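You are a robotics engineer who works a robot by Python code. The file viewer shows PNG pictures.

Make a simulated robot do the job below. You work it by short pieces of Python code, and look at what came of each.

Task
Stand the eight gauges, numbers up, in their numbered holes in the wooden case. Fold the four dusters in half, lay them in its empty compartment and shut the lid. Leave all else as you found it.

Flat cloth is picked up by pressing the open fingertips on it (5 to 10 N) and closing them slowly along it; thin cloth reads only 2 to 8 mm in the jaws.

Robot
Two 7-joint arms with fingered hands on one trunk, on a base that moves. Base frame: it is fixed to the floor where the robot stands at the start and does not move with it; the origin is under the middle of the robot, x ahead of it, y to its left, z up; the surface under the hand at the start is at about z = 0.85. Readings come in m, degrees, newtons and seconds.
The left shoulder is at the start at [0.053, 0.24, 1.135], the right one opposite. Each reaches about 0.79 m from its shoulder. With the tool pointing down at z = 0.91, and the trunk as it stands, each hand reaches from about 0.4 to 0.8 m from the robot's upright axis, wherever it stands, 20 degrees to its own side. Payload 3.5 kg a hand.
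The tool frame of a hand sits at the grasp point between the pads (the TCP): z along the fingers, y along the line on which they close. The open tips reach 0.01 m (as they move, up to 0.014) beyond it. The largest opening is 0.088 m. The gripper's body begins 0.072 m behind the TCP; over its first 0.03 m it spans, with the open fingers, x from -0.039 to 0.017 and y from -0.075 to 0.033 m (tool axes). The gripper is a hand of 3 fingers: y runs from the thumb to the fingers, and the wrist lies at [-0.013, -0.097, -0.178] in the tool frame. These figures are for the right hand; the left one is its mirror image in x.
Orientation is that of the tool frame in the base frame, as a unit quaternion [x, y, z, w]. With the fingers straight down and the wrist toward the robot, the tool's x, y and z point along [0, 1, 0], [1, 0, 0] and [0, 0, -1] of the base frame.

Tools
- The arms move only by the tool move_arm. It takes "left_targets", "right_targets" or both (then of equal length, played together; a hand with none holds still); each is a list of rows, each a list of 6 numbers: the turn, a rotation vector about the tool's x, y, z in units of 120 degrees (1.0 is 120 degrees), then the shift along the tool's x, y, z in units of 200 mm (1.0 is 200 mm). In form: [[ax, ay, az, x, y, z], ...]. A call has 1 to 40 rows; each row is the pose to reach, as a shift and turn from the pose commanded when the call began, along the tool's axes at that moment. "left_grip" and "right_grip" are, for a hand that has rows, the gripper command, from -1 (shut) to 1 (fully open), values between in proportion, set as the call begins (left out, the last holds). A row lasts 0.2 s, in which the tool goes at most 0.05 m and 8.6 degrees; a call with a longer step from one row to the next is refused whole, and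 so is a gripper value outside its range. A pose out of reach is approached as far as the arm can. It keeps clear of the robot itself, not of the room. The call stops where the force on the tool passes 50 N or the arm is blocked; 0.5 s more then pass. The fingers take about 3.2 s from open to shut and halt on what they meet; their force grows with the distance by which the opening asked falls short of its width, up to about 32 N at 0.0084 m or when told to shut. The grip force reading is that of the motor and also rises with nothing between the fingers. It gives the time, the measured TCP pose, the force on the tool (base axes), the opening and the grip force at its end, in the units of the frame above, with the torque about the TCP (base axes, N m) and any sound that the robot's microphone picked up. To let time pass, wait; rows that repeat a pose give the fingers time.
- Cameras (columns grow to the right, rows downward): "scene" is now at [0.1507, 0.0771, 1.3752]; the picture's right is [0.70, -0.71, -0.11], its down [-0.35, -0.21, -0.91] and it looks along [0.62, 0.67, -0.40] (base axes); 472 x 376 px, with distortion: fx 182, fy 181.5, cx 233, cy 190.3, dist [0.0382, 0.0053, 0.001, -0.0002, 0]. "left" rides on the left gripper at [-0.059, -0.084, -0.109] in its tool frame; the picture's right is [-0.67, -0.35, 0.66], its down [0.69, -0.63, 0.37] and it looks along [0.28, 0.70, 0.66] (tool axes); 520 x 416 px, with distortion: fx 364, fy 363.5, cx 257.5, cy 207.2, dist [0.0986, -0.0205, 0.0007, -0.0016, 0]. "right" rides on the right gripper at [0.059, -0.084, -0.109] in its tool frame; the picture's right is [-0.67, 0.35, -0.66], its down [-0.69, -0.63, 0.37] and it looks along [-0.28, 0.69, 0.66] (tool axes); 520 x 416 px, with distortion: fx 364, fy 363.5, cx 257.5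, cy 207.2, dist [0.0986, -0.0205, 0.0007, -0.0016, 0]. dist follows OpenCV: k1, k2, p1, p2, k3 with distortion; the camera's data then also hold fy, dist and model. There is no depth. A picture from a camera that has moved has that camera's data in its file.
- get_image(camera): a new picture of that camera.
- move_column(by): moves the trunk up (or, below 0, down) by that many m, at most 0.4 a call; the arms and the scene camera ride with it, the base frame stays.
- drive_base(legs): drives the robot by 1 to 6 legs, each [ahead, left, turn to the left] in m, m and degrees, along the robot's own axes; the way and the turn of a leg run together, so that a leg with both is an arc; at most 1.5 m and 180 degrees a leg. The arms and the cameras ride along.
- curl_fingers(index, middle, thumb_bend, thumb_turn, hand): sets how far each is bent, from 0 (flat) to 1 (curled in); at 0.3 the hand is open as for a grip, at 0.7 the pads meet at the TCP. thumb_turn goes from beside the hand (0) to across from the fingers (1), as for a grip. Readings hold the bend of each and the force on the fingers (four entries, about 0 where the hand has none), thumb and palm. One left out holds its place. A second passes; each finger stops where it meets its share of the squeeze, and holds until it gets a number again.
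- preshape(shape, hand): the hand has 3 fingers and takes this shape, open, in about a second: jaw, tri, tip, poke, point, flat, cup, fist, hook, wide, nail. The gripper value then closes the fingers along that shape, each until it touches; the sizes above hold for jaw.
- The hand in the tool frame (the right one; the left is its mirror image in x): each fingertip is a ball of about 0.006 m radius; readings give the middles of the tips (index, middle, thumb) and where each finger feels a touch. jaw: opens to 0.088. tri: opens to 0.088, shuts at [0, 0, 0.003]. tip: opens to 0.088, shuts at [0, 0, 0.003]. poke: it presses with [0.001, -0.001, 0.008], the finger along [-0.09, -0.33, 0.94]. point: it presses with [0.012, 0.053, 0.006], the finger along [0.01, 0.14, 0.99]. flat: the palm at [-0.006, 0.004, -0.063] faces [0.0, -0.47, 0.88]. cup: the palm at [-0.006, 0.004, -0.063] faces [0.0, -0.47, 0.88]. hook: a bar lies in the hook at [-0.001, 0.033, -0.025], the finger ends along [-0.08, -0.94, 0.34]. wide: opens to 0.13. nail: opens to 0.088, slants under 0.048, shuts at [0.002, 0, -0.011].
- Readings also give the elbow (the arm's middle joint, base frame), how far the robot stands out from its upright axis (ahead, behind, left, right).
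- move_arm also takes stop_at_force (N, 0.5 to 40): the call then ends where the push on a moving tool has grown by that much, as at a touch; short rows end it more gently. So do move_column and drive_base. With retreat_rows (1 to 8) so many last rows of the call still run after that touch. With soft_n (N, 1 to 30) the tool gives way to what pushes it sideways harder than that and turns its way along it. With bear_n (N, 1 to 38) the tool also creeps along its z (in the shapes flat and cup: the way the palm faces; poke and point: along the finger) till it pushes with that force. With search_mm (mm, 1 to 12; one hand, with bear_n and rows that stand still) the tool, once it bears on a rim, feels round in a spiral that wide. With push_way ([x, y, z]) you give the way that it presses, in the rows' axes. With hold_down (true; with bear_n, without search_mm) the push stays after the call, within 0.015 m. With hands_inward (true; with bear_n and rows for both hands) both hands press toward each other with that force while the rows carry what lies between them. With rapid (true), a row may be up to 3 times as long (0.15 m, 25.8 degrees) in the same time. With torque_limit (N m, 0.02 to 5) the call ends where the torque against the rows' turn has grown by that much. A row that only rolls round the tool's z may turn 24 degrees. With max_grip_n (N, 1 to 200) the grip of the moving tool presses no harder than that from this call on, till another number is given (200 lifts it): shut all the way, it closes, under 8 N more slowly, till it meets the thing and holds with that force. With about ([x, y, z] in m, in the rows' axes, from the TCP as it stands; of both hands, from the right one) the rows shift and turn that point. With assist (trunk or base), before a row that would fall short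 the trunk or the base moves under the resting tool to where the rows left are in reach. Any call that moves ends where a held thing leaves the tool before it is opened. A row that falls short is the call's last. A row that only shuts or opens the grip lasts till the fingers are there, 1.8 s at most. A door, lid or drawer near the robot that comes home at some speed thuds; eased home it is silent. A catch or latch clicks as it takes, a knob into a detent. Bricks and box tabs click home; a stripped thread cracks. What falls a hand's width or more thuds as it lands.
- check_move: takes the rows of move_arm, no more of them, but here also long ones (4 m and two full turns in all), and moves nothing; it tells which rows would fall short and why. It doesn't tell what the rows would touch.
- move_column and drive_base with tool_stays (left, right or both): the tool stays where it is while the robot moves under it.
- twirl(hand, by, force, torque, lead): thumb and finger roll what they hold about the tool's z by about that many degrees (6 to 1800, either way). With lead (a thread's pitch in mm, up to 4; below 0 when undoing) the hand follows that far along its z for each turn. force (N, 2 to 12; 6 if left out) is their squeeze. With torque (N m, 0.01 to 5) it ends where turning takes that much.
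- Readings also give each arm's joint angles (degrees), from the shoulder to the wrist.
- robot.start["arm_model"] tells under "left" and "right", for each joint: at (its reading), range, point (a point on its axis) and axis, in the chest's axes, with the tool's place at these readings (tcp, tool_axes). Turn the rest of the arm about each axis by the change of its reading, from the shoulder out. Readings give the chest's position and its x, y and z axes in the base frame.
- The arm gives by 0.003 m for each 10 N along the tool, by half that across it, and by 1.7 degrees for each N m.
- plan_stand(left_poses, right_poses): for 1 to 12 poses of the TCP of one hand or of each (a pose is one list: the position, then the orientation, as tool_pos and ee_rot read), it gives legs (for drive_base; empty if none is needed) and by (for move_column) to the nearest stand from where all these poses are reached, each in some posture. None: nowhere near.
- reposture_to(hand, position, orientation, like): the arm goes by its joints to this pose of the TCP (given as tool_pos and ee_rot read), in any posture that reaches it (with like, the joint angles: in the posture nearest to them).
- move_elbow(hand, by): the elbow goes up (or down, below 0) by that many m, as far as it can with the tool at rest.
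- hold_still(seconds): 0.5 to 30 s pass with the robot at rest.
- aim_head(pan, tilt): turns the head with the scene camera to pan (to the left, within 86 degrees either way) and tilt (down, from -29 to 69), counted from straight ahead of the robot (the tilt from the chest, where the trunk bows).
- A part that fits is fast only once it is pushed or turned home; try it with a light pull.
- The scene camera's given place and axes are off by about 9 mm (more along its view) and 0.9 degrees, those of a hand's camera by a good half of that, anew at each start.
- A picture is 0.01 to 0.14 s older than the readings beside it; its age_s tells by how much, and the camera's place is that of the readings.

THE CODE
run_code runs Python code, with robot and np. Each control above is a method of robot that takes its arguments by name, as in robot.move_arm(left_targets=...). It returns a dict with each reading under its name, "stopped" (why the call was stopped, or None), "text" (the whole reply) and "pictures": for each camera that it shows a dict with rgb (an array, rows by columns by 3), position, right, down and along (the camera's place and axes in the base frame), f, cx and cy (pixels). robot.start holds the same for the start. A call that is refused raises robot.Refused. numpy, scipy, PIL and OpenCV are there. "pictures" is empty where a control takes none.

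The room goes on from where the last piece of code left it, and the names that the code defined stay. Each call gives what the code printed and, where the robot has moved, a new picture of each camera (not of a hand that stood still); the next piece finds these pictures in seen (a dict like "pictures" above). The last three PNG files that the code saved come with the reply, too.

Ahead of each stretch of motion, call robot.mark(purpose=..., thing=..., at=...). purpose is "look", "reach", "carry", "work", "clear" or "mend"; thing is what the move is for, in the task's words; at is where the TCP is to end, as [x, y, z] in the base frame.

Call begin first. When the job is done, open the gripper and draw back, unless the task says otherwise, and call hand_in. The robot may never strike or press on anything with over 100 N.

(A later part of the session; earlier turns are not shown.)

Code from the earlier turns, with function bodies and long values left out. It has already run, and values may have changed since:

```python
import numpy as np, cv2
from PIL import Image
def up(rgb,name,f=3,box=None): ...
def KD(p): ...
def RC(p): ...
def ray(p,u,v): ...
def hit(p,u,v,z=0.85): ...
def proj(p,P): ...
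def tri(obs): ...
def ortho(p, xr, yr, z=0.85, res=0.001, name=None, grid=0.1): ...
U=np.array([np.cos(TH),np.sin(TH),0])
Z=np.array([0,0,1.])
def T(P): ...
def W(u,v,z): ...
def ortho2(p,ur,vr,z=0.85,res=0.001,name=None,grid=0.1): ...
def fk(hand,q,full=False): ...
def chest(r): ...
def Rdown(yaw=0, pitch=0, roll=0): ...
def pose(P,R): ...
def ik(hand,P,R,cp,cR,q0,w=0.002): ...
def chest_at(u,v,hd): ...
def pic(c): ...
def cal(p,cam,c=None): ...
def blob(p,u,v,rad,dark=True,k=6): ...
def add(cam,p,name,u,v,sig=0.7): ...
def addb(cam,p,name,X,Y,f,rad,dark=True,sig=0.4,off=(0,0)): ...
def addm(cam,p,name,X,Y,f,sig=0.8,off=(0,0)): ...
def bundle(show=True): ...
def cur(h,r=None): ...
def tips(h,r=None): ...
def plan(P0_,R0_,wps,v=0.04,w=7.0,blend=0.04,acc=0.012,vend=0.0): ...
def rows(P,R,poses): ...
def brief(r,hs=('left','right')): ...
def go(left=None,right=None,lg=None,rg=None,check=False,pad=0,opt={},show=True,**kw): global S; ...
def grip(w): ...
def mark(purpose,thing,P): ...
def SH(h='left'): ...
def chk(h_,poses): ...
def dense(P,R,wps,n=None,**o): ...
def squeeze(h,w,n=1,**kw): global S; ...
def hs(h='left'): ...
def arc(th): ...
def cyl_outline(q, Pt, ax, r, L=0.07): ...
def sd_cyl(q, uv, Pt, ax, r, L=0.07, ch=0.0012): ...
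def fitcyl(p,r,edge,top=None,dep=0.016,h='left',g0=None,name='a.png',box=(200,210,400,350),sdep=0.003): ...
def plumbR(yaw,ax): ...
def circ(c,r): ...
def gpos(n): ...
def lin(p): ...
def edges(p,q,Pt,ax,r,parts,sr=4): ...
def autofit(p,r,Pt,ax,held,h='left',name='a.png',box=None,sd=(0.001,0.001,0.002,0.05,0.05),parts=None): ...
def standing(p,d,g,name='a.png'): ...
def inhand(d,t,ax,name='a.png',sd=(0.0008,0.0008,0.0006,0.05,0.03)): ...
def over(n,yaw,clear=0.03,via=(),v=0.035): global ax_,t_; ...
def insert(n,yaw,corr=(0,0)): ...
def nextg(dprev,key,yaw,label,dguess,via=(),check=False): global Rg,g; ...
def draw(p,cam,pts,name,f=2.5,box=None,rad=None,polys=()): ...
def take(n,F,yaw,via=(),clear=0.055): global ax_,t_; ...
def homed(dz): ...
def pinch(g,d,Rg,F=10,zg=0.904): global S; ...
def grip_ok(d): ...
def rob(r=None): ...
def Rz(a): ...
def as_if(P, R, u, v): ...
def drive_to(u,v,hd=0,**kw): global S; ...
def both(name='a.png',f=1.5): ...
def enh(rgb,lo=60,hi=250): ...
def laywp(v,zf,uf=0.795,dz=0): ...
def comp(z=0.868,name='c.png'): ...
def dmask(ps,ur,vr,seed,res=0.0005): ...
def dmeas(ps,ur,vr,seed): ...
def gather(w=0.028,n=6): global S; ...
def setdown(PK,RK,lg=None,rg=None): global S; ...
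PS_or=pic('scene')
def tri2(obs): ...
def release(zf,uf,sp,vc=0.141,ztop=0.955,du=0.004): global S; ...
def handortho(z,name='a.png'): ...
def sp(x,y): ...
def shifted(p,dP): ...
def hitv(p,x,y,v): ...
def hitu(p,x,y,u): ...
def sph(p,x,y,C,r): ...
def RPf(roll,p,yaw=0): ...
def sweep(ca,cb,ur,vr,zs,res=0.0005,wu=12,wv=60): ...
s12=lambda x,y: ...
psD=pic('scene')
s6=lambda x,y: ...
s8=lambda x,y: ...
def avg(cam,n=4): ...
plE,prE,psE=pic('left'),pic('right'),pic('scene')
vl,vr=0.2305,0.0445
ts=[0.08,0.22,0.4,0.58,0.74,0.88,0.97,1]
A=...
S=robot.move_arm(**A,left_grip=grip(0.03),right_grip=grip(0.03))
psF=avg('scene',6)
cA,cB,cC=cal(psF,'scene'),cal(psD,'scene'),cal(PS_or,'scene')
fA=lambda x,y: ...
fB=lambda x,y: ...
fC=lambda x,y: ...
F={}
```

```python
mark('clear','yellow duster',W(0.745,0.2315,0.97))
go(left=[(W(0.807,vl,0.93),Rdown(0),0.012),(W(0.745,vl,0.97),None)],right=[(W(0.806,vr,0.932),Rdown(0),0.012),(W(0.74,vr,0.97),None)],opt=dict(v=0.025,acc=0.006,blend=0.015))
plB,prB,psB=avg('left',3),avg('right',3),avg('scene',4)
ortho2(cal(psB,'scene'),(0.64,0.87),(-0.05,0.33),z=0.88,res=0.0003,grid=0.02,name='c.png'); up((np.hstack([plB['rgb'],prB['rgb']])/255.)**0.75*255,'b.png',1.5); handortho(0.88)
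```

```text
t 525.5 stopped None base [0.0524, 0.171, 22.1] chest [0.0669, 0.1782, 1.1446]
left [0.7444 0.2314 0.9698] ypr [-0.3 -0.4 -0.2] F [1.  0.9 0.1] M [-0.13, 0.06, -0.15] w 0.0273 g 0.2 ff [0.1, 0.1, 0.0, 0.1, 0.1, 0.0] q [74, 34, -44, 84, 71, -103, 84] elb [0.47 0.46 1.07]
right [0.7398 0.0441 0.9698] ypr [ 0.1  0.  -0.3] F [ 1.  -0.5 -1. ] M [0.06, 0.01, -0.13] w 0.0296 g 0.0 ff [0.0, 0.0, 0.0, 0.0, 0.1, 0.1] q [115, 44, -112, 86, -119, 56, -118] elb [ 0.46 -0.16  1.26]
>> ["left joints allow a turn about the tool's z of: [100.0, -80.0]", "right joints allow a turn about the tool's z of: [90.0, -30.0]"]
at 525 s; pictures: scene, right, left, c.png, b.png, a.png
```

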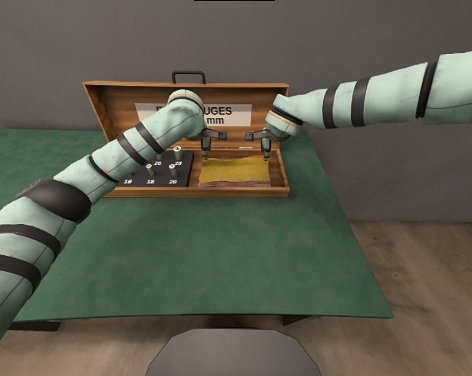

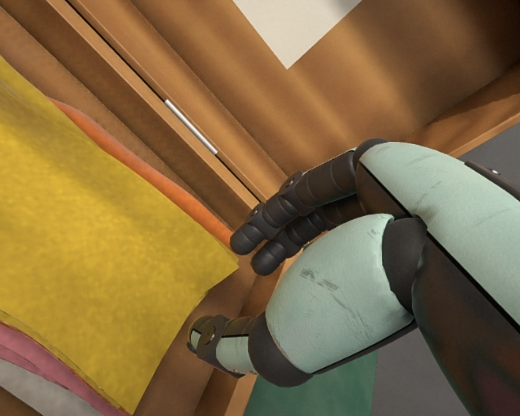

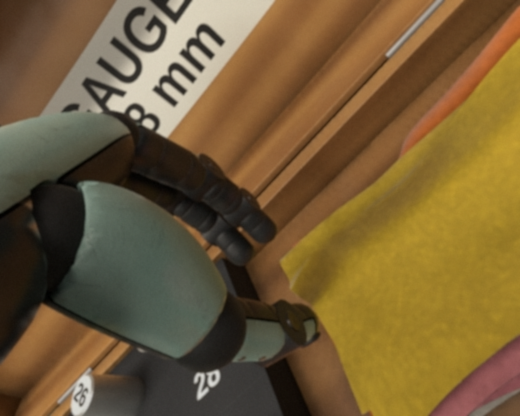

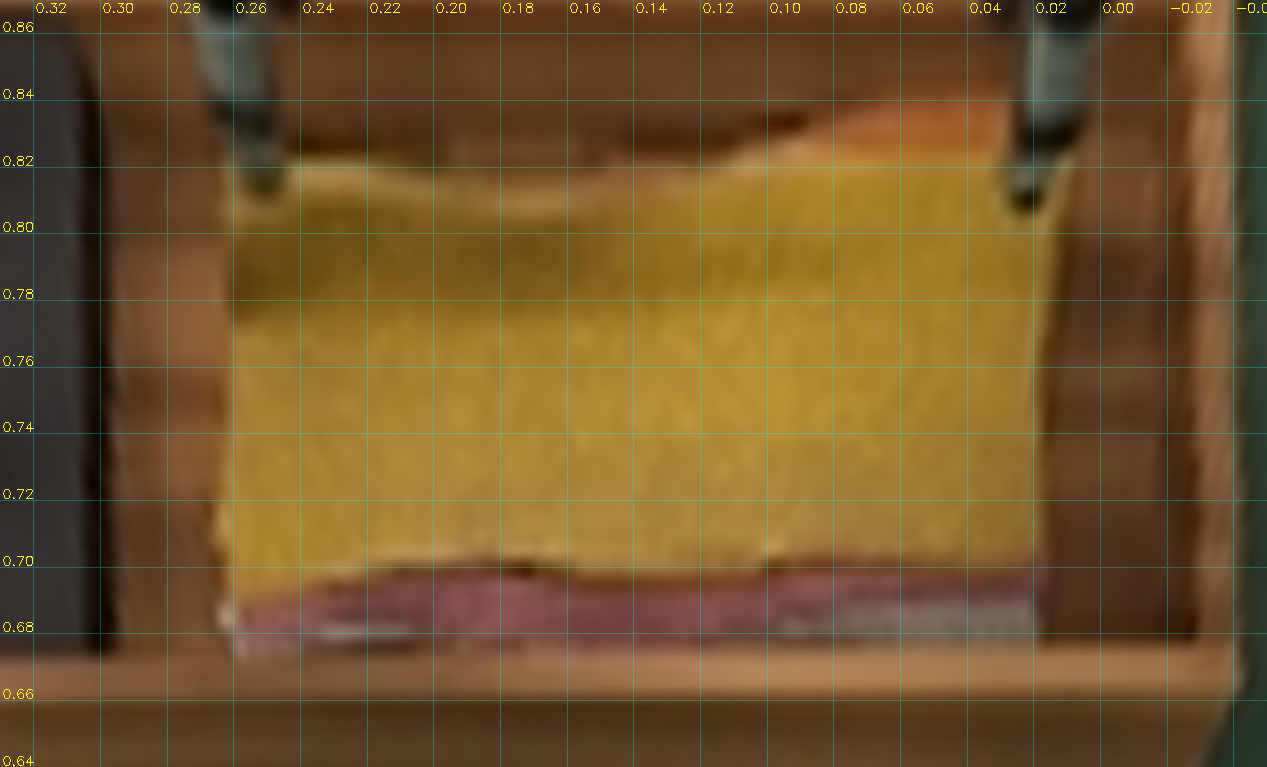

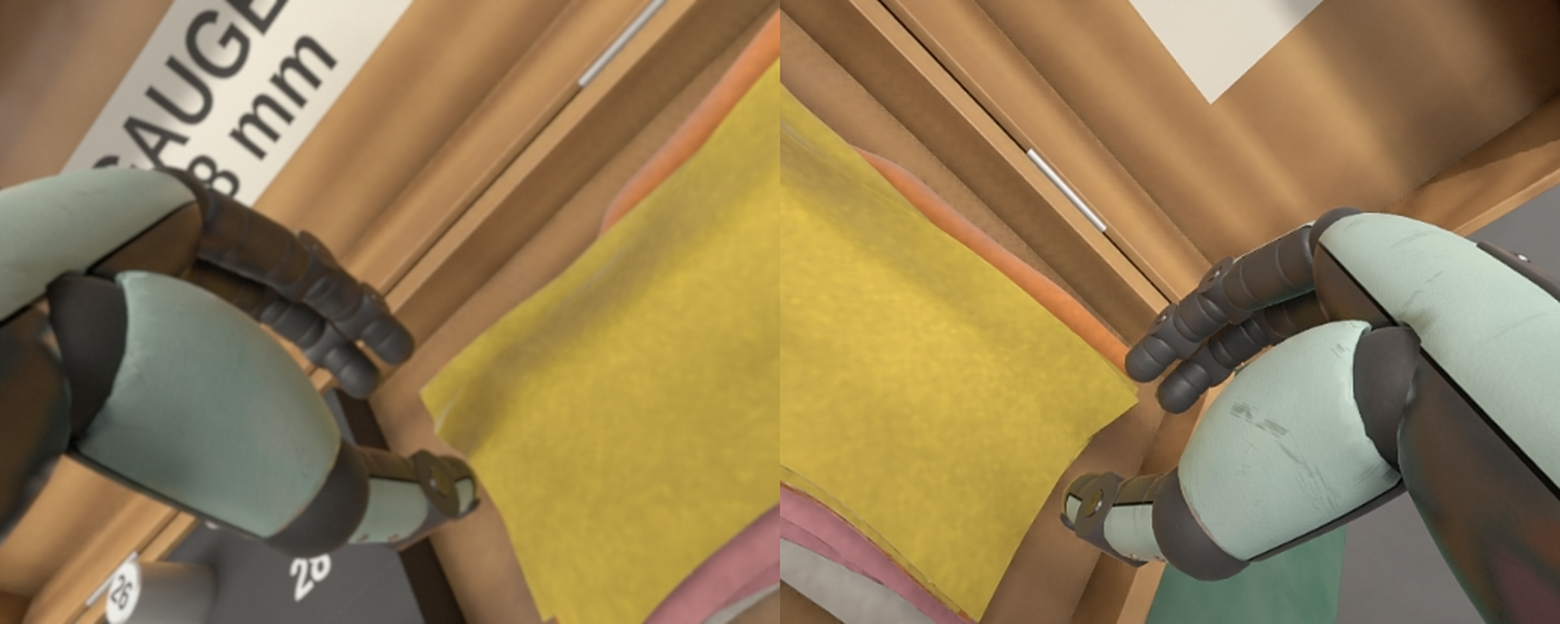

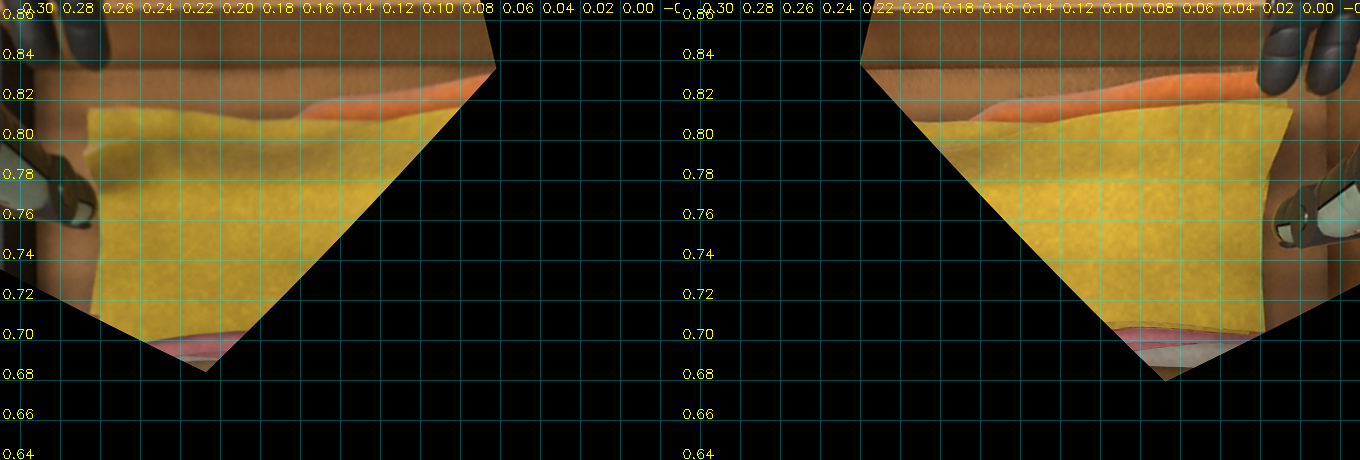

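```python
up((plB['rgb']/255.)**0.7*255,'a.png',5,(265,200,470,416)); up((prB['rgb']/255.)**0.7*255,'b.png',4,(0,190,260,416))
cl,cr,cs=cal(plB,'left'),cal(prB,'right'),cal(psB,'scene')
for nm,c,p,v in(('L back',cl,(279.5,261),0.258),('L lip',cl,(290,287),0.258),('R back',cr,(239,264),0.018)):
    print(nm,[np.round(T(hitv(c,*p,v+d)),3).tolist() for d in(-0.003,0,0.003)])
zs=np.arange(0.866,0.925,0.0005)
Hh,Cc=sweep(cl,cr,(0.75,0.84),(0.09,0.20),zs)
us=np.arange(0.84,0.75,-0.0005); vs=np.arange(0.20,0.09,-0.0005)
for u in np.arange(0.815,0.755,-0.007):
    i=np.argmin(abs(us-u)); print('%.3f'%u,['%.3f(%.1f)'%(Hh[i,np.argmin(abs(vs-v))],Cc[i,np.argmin(abs(vs-v))]) for v in(0.165,0.15,0.135)])
up((psB['rgb']/255.)**0.8*255,'c.png',14,(190,145,285,200))
```

```text
L back [[0.797, 0.255, 0.904], [0.802, 0.258, 0.897], [0.807, 0.261, 0.89]]
L lip [[0.775, 0.255, 0.908], [0.779, 0.258, 0.901], [0.784, 0.261, 0.895]]
R back [[0.8, 0.015, 0.902], [0.795, 0.018, 0.908], [0.791, 0.021, 0.915]]
0.815 ['0.880(1.0)', '0.880(0.9)', '0.883(0.9)']
0.808 ['0.883(0.9)', '0.883(0.9)', '0.887(0.7)']
0.801 ['0.889(0.6)', '0.888(0.8)', '0.887(0.5)']
0.794 ['0.923(0.4)', '0.891(0.6)', '0.897(0.5)']
0.787 ['0.894(0.4)', '0.892(0.6)', '0.887(0.7)']
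0.780 ['0.866(0.5)', '0.912(0.4)', '0.878(0.4)']
0.773 ['0.885(0.3)', '0.924(0.3)', '0.888(0.4)']
0.766 ['0.913(0.3)', '0.912(0.2)', '0.913(0.2)']
0.759 ['0.911(0.2)', '0.871(0.3)', '0.871(0.2)']
at 525 s; pictures: a.png, b.png, c.png
```

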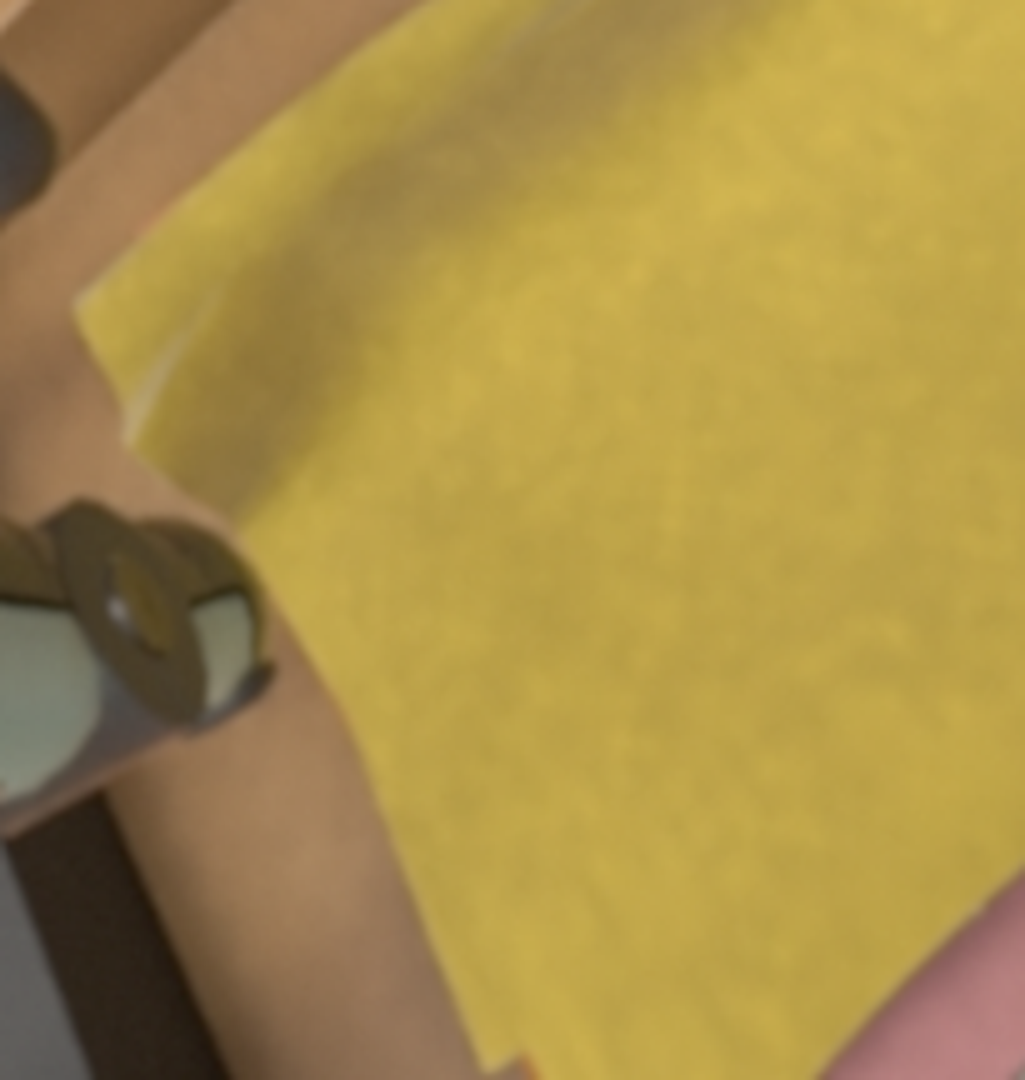

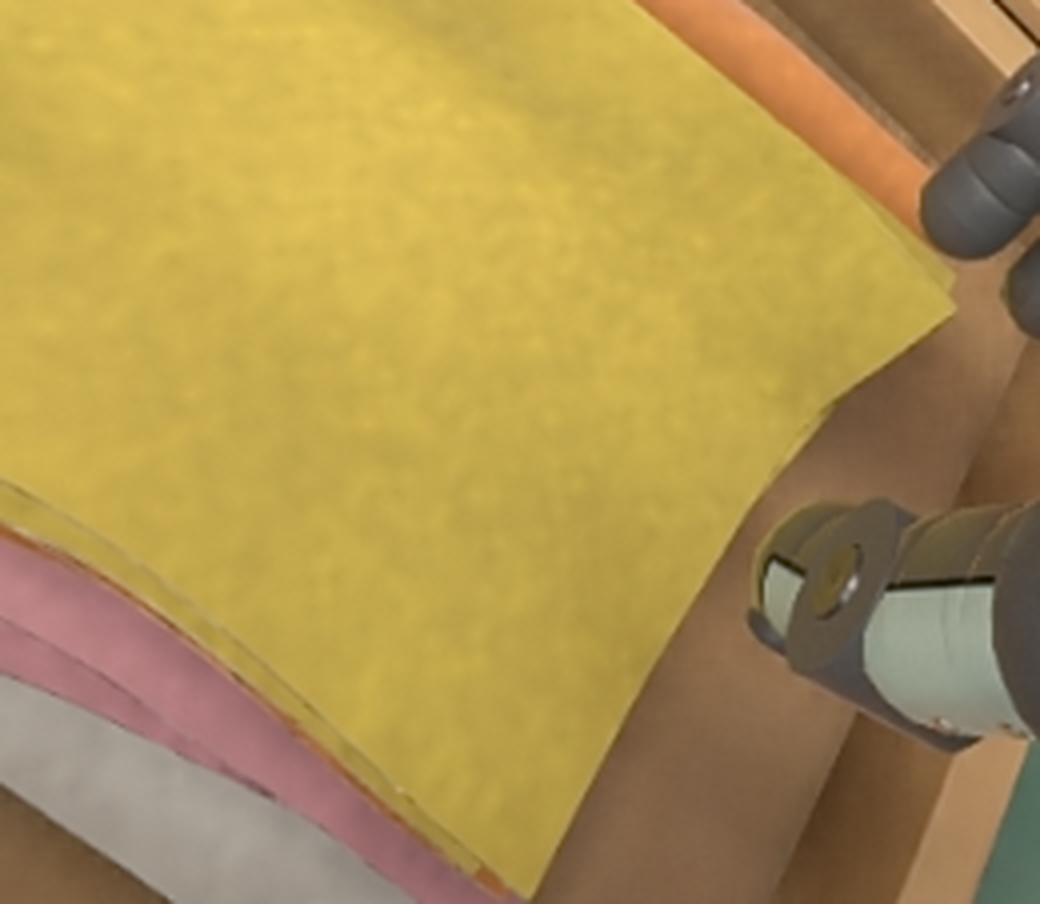

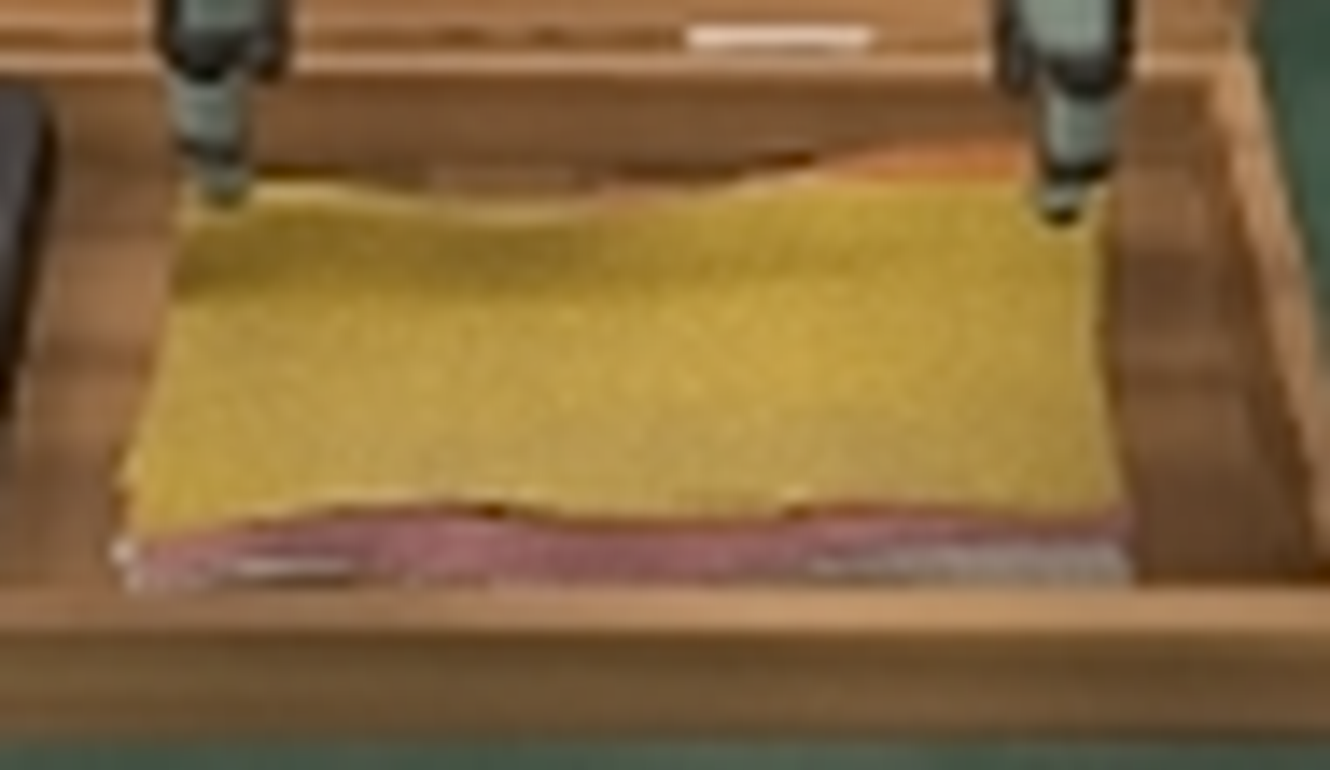

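```python
HG=np.array([0.862,0.896]); BAR=np.array([0.9634,1.122]); VB=0.296
def barat(ang,B=None):  # ang: degrees closed from the open position
    B=BAR if B is None else B
    r=B-HG; a=np.radians(ang); return HG+np.array([r[0]*np.cos(a)-r[1]*np.sin(a),r[0]*np.sin(a)+r[1]*np.cos(a)])
def lidpose(ang,p,dz=0.008,B=None,dy=0):
    b=barat(ang,B); R=Rdown(0,p); return W(b[0],VB,b[1])+R[:,2]*dz+R[:,1]*dy,R
print(barat(105.4))
Pg,Rg=lidpose(0,45,dy=0.003); Ppre=Pg-Rg[:,2]*0.055
wl=[(W(0.76,0.26,1.08),Rdown(0,18)),(W(0.86,0.296,1.17),Rdown(0,40)),(Ppre,Rg,0.02)]
n,f=plan(*cur('left'),wl+[(Pg,Rg)],v=0.04); ps_=f(n); print(n)
arc=[lidpose(a,45+a*0.22) for a in np.linspace(0,105.4,18)[1:]]
print(chk('left',ps_+arc))
print(chk('right',plan(*cur('right'),[(W(0.54,-0.03,1.03),Rdown(0,10))])[1](8)))
```

```text
[0.61718705 0.93374359]
15
every row is in reach
every row is in reach
at 525 s; pictures: scene
```

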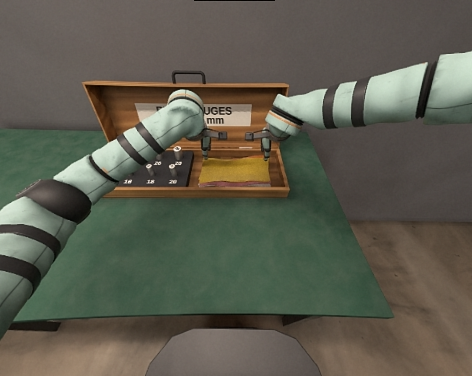

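```python
mark('reach','lid',Pg)
go(left=wl,right=[(W(0.53,-0.03,1.03),Rdown(0,10))],lg=grip(0.034),opt=dict(v=0.04,acc=0.01,blend=0.04))
plH,psH=avg('left',3),avg('scene',4)
cl,cs=cal(plH,'left'),cal(psH,'scene')
im=np.ascontiguousarray(cv2.resize(plH['rgb'].astype(np.uint8),None,fx=2,fy=2,interpolation=cv2.INTER_CUBIC))
for X in [W(BAR[0],v,BAR[1]) for v in np.linspace(0.246,0.345,7)]+[W(0.9185,v,1.10) for v in np.linspace(0.2,0.4,9)]+[W(0.971,v,1.087) for v in np.linspace(0.2,0.4,9)]+[W(0.954,v,1.0926) for v in(0.246,0.346)]:
    x,y=proj(cl,X)[0]; cv2.circle(im,(int(2*x+.5),int(2*y+.5)),3,(255,0,0),-1)
Image.fromarray(im).save('a.png'); up((psH['rgb']/255.)**0.8*255,'b.png',6,(70,40,300,205))
```

```text
t 528.4 stopped None base [0.0524, 0.171, 22.1] chest [0.0664, 0.1776, 1.1449]
left [0.9254 0.2954 1.1591] ypr [ -7.6 -40.   20.5] F [-0.2  0.9  0.7] M [0.06, 0.15, -0.35] w 0.0315 g 0.0 ff [0.0, 0.0, 0.0, 0.0, 0.0, 0.1] q [88, 34, -44, 54, 29, -49, 63] elb [0.48 0.44 1.14]
right [ 0.5392 -0.0285  1.0273] ypr [ 0.1 -8.8  3.9] F [-0.1 -0.7  0. ] M [0.11, 0.0, -0.21] w 0.0296 g 0.1 ff [0.1, 0.0, 0.1, 0.0, 0.1, 0.0] q [144, 69, -132, 144, -149, 67, -82] elb [ 0.34 -0.26  1.36]
>> ['right hand out of reach, approached as far as the arm can: row 12 (row 12: joint 4 at its end (1 is at the shoulder); short by 0.006 m and 0.0 degrees)', "left joints allow a turn about the tool's z of: [20.0, -50.0]", "right joints allow a turn about the tool's z of: [290.0, -40.0]"]
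at 528 s; pictures: scene, right, left, a.png, b.png
```

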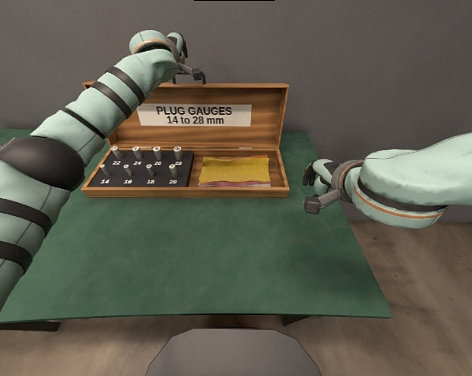

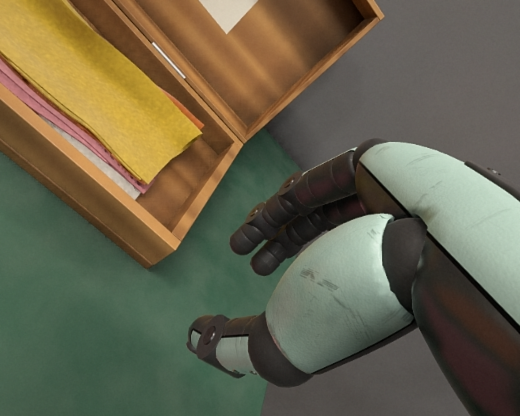

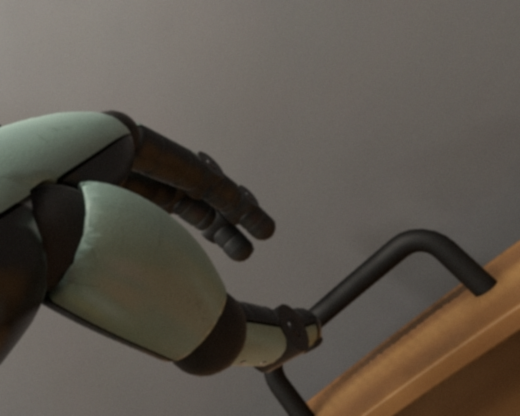

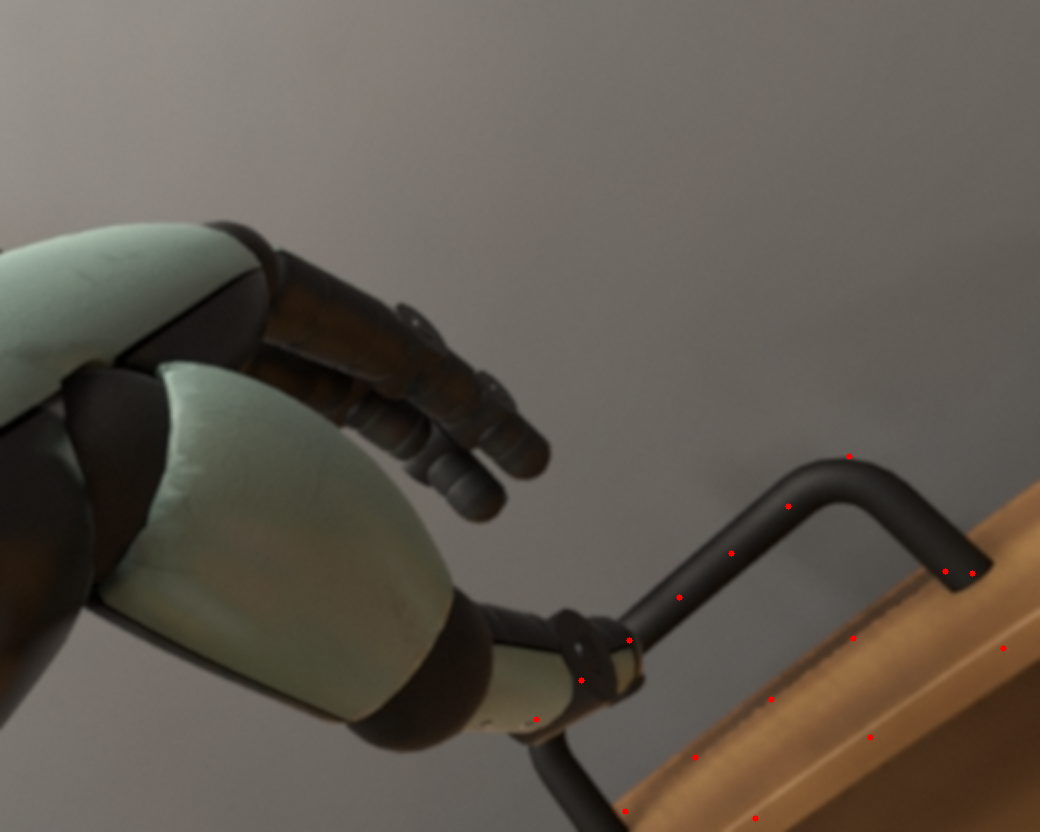

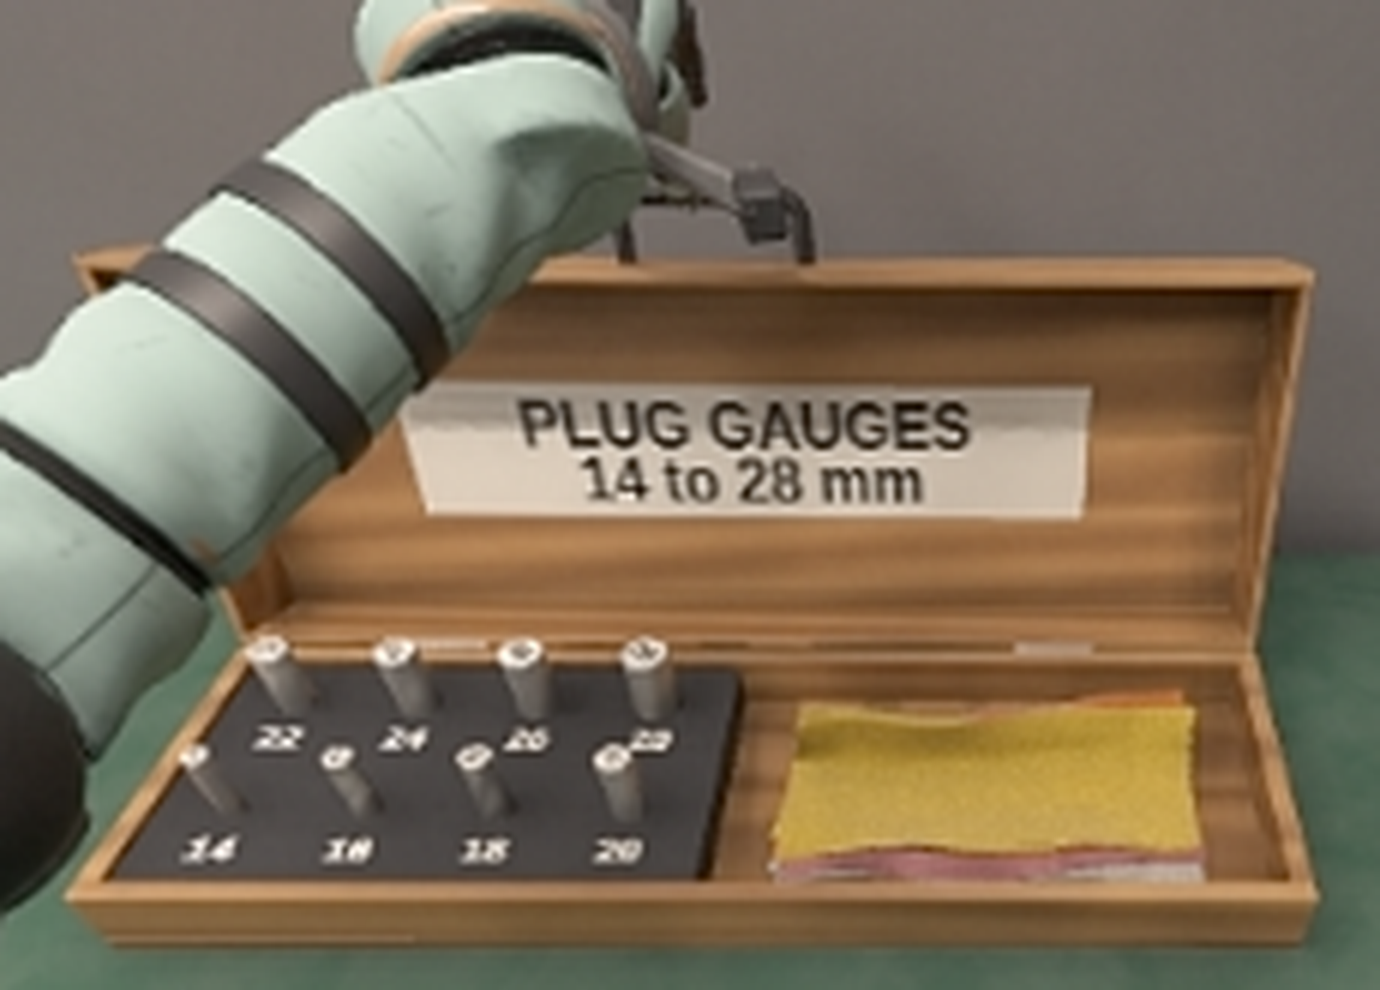

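```python
BAR=np.array([0.964,1.1240])
Pg,Rg=lidpose(0,45,dz=0.008,dy=0.002)
go(left=[(Pg-Rg[:,2]*0.03,Rg,0.012),(Pg,Rg,0.008)],opt=dict(v=0.012,acc=0.004,blend=0.01),show=False); brief(S,['left'])
a=pic('left')['rgb']
if np.linalg.norm(S['left_wrist_force'])<5:
    P,R=cur('left'); Pc=lidpose(0,45,dz=0.008)[0]
    S=robot.move_arm(left_targets=rows(P,R,[(P+(Pc-P)*t,Rg) for t in(0.4,0.8,1,1,1,1,1)]),left_grip=-1,max_grip_n=20); brief(S,['left']); print(S['left_fingertips'],S.get('left_touch'))
up((np.hstack([a,pic('left')['rgb']])/255.)**0.6*255,'a.png',1.5)
```

```text
t 530.7 stopped None base [0.0524, 0.171, 22.1] chest [0.0661, 0.1778, 1.1448]
left [0.9714 0.2967 1.1192] ypr [ -7.5 -41.5  20.8] F [0.7 0.7 1.5] M [0.05, 0.27, -0.28] w 0.0315 g 0.2 ff [0.1, 0.0, 0.0, 0.0, 0.0, 0.0] q [98, 22, -62, 17, 30, -22, 61] elb [0.49 0.35 1.17]
>> ["left joints allow a turn about the tool's z of: [0.0, 0.0]"]
t 532.5 stopped None base [0.0524, 0.171, 22.1] chest [0.0667, 0.1776, 1.1454]
left [0.9715 0.2948 1.1164] ypr [ -7.8 -40.5  20.7] F [-4.3  0.9 -0.7] M [-0.09, 0.08, -0.51] w 0.0005 g 19.8 ff [2.4, 0.0, 0.0, 0.1, 17.6, 0.0] q [98, 20, -60, 13, 35, -20, 53] elb [0.49 0.34 1.17]
>> ["left joints allow a turn about the tool's z of: [0.0, 0.0]"]
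[[-0.0053, -0.0006, 0.0017], [0.0089, 0.001, 0.0006], [-0.0006, -0.0065, 0.0016]] [[-0.0056, 0.0012, -0.0105], None, [-0.0016, -0.0074, -0.0066]]
at 532 s; pictures: scene, left, a.png
```

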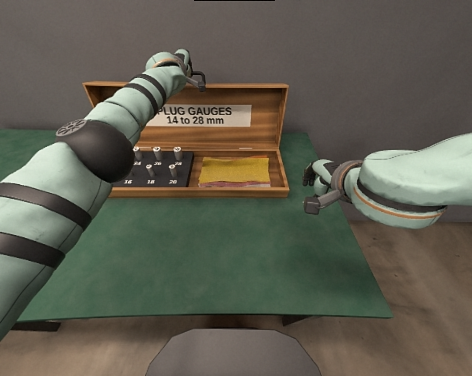

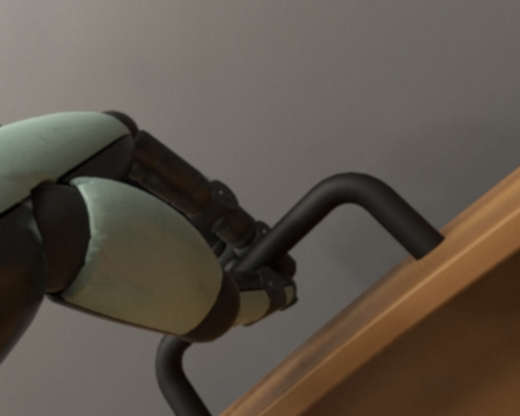

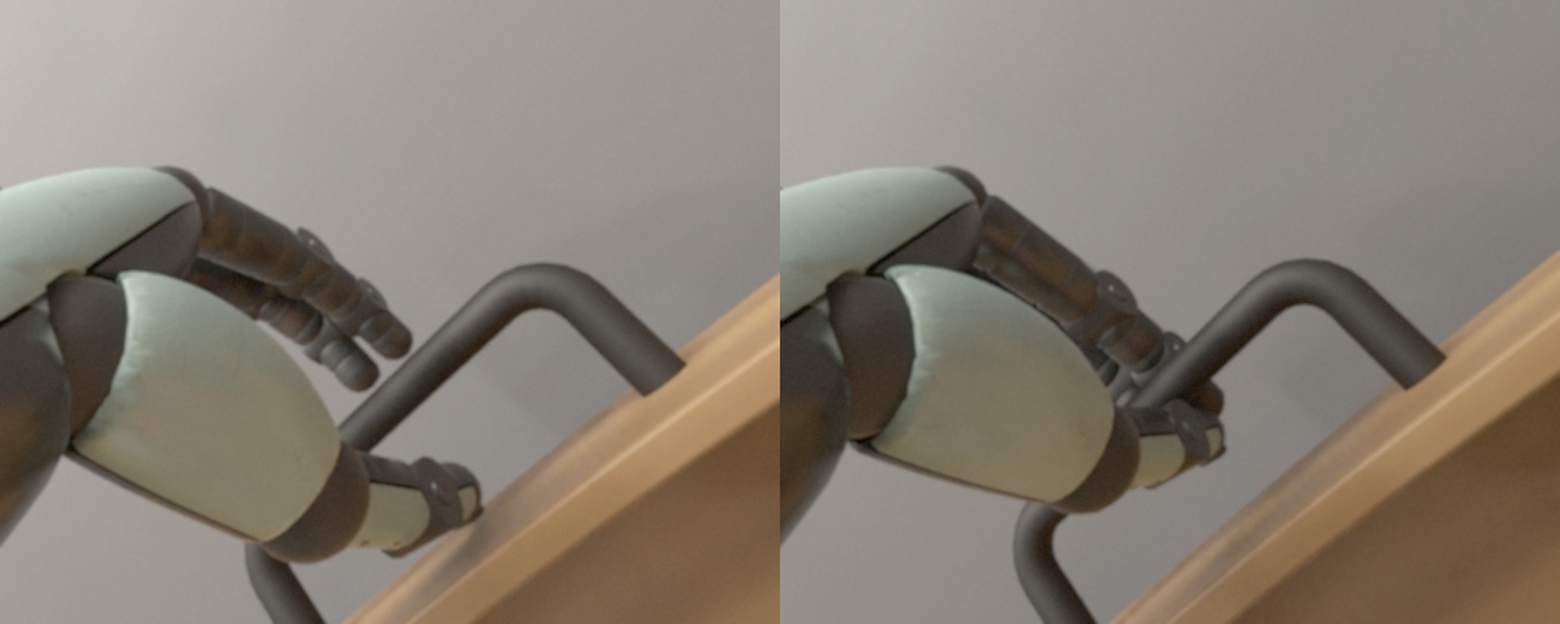

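```python
BAR=np.array([0.9625,1.1225])
def lp(a): return lidpose(a,44.5+a*0.19,dz=0.0105,dy=0.003)
print(T(lp(0)[0]),T(cur('left')[0]),T(lp(105.4)[0]))
n=22; tt=np.arange(1,n+1)/n; sp=np.minimum(np.minimum(tt/0.22+0.05,1),(1-tt)/0.4+0.12); an=np.cumsum(sp); an=an/an[-1]*101.5
arc=[lp(a) for a in an]; print(np.round(np.diff(np.r_[0,an]),1))
t=chk('left',arc); print(t)
if t.startswith('every'):
    mark('work','lid',lp(105.4)[0])
    S=robot.move_arm(left_targets=rows(*cur('left'),arc)); brief(S,['left']); print(S['left_fingertips'],S.get('left_touch'))
    up((np.hstack([pic('left')['rgb'],pic('right')['rgb']])/255.)**0.7*255,'a.png',1.5); up((pic('scene')['rgb']/255.)**0.8*255,'b.png',5,(50,100,320,260))
```

```text
[0.9719993 0.296     1.1171136] [0.97152323 0.29479752 1.1164    ] [0.6277135 0.296     0.9309354]
[1.6 2.9 4.1 5.4 6.2 6.2 6.2 6.2 6.2 6.2 6.2 6.2 6.2 6.2 5.7 5.  4.3 3.6 2.9 2.1 1.4 0.7]
every row is in reach
t 537.2 stopped None base [0.0524, 0.171, 22.1] chest [0.0683, 0.1781, 1.1452]
left [0.6305 0.2962 0.9506] ypr [-20.7 -56.3  37.6] F [12.3 -4.  -3.4] M [-0.08, 0.29, -0.31] w 0.0 g 20.0 ff [15.3, 2.0, 0.0, 0.0, 21.2, 0.1] q [36, 51, -60, 125, -28, -88, 120] elb [0.32 0.58 0.97]
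>> ["left joints allow a turn about the tool's z of: [240.0, -90.0]"]
[[-0.0053, 0.001, 0.0027], [0.0089, 0.0002, 0.0005], [-0.0013, -0.0063, 0.0017]] [[-0.0046, 0.0009, -0.0051], [0.0074, -0.0006, -0.0044], [-0.002, -0.0058, -0.006]]
at 537 s; pictures: scene, left, a.png, b.png
```

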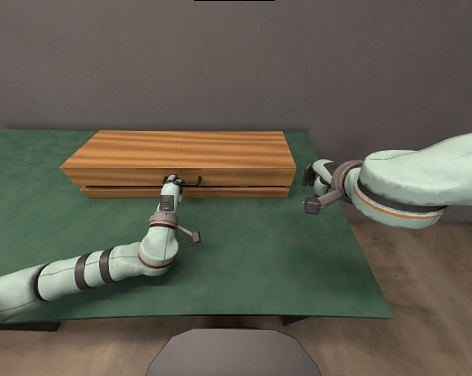

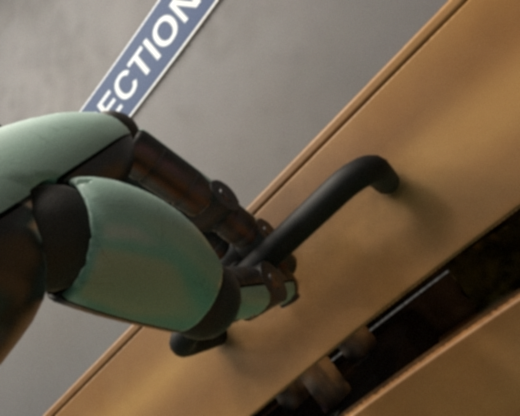

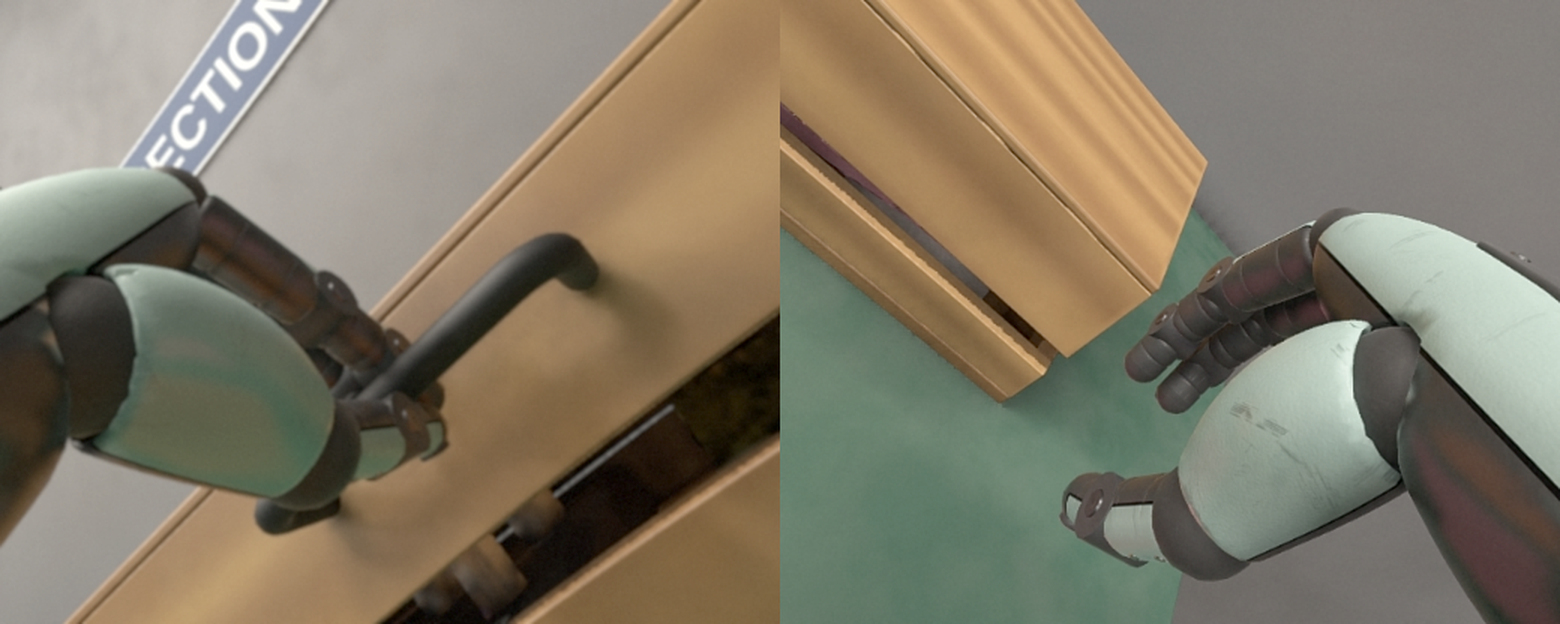

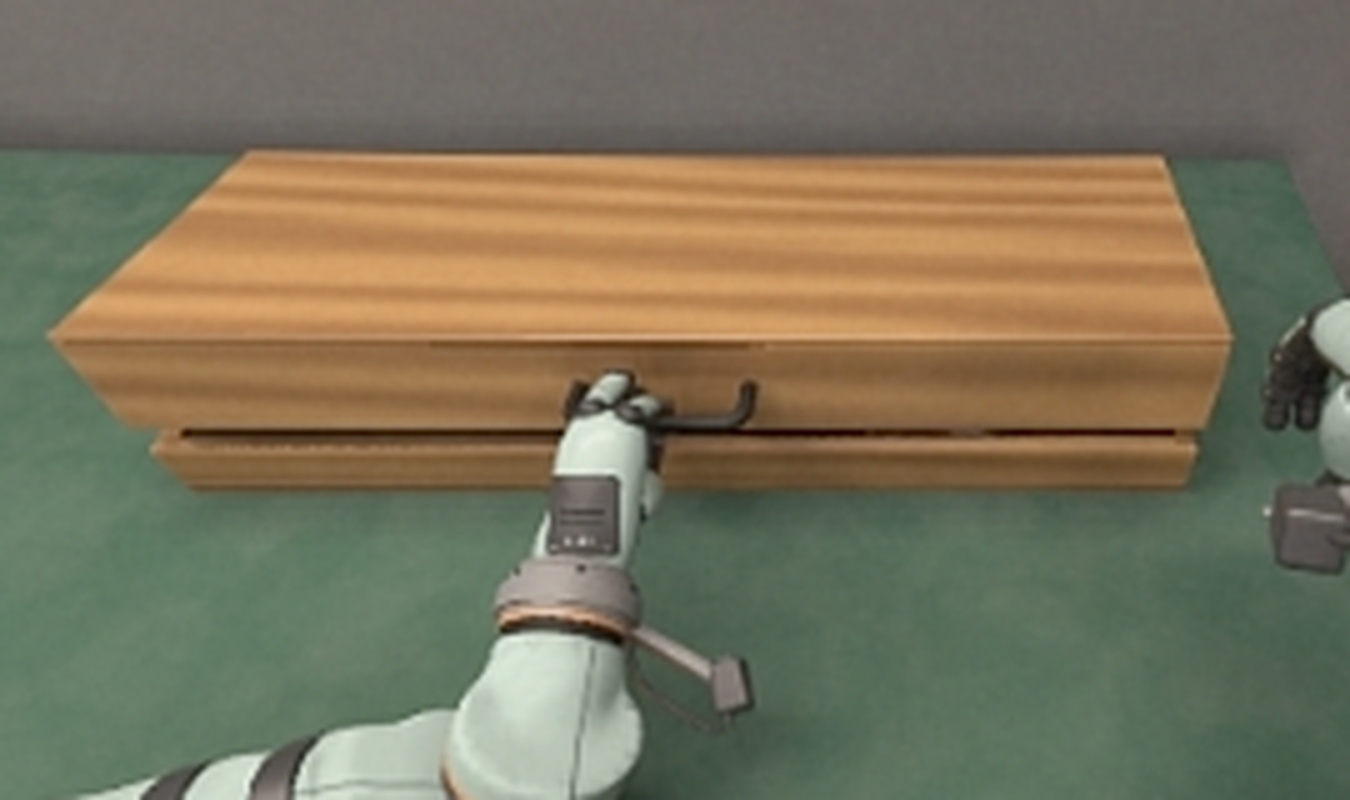

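```python
cs=cal(avg('scene',3),'scene'); f5=lambda x,y:(50+x/5-.5,100+y/5-.5)
for nm,p in(('lid bottom R',(1203,429)),('base top R',(1199,447)),('base bottom R',(1188,489)),('lid top R',(1232,338)),('lid bottom L',(130,427)),('base top L',(150,450))):
    print(nm,np.round(T(hitu(cs,*f5(*p),0.648)),4))
cl=cal(pic('left'),'left')
for nm,p in(('lid edge',(400,298)),('base edge',(450,344))): print(nm,np.round(T(hitu(cl,*p,0.648)),4))
print(T(arc[-1][0]))
cr=cal(pic('right'),'right'); print('corner',np.round(T(hit(cr,1004/1.5-520,403/1.5,0.85)),4))
```

```text
lid bottom R [ 0.648  -0.0322  0.9202]
base top R [ 0.648  -0.0338  0.903 ]
base bottom R [ 0.648  -0.0369  0.8593]
lid top R [ 0.648  -0.0296  0.9964]
lid bottom L [0.648  0.6227 0.9138]
base top L [0.648  0.6251 0.8918]
lid edge [0.648  0.269  0.9151]
base edge [0.648  0.267  0.8952]
[0.6307558  0.296      0.94737875]
corner [ 0.6548 -0.0386  0.85  ]
at 537 s; pictures: none, as the robot has not moved
```

```python
P,R=cur('left'); R1=Rdown(0,64.5)
ds=[0.002,0.006,0.010,0.014,0.017,0.0195,0.0215,0.023,0.0245,0.026]
S=robot.move_arm(left_targets=rows(P,R,[(P-Z*d+U*0.001*min(1,d/0.01),R1) for d in ds]),stop_at_force=10); brief(S,['left']); print(S.get('left_touch'))
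up((np.hstack([pic('left')['rgb'],pic('right')['rgb']])/255.)**0.7*255,'a.png',1.5); up((pic('scene')['rgb']/255.)**0.8*255,'b.png',5,(50,100,320,260))
```

```text
t 540.1 stopped stopped in row 10 (left hand): the force on the tool changed by as much as was asked; the commanded pose now lies on the row's line, as far along as the tool got base [0.0524, 0.171, 22.1] chest [0.0665, 0.1775, 1.1451]
left [0.6283 0.2962 0.9295] ypr [-21.3 -56.9  38.4] F [ 3.5 -2.3 -7.3] M [-0.04, -0.23, -0.41] w 0.0 g 19.8 ff [7.8, 0.1, 0.0, 0.0, 21.5, 0.0] q [35, 49, -61, 121, -33, -87, 123] elb [0.32 0.57 0.96]
>> ["left joints allow a turn about the tool's z of: [240.0, -90.0]", "stopped in row 10 (left hand): the force on the tool changed by as much as was asked; the commanded pose now lies on the row's line, as far along as the tool got"]
[[-0.0064, 0.0033, -0.0096], None, [-0.0013, -0.0054, -0.0059]]
at 540 s; pictures: scene, left, a.png, b.png
```

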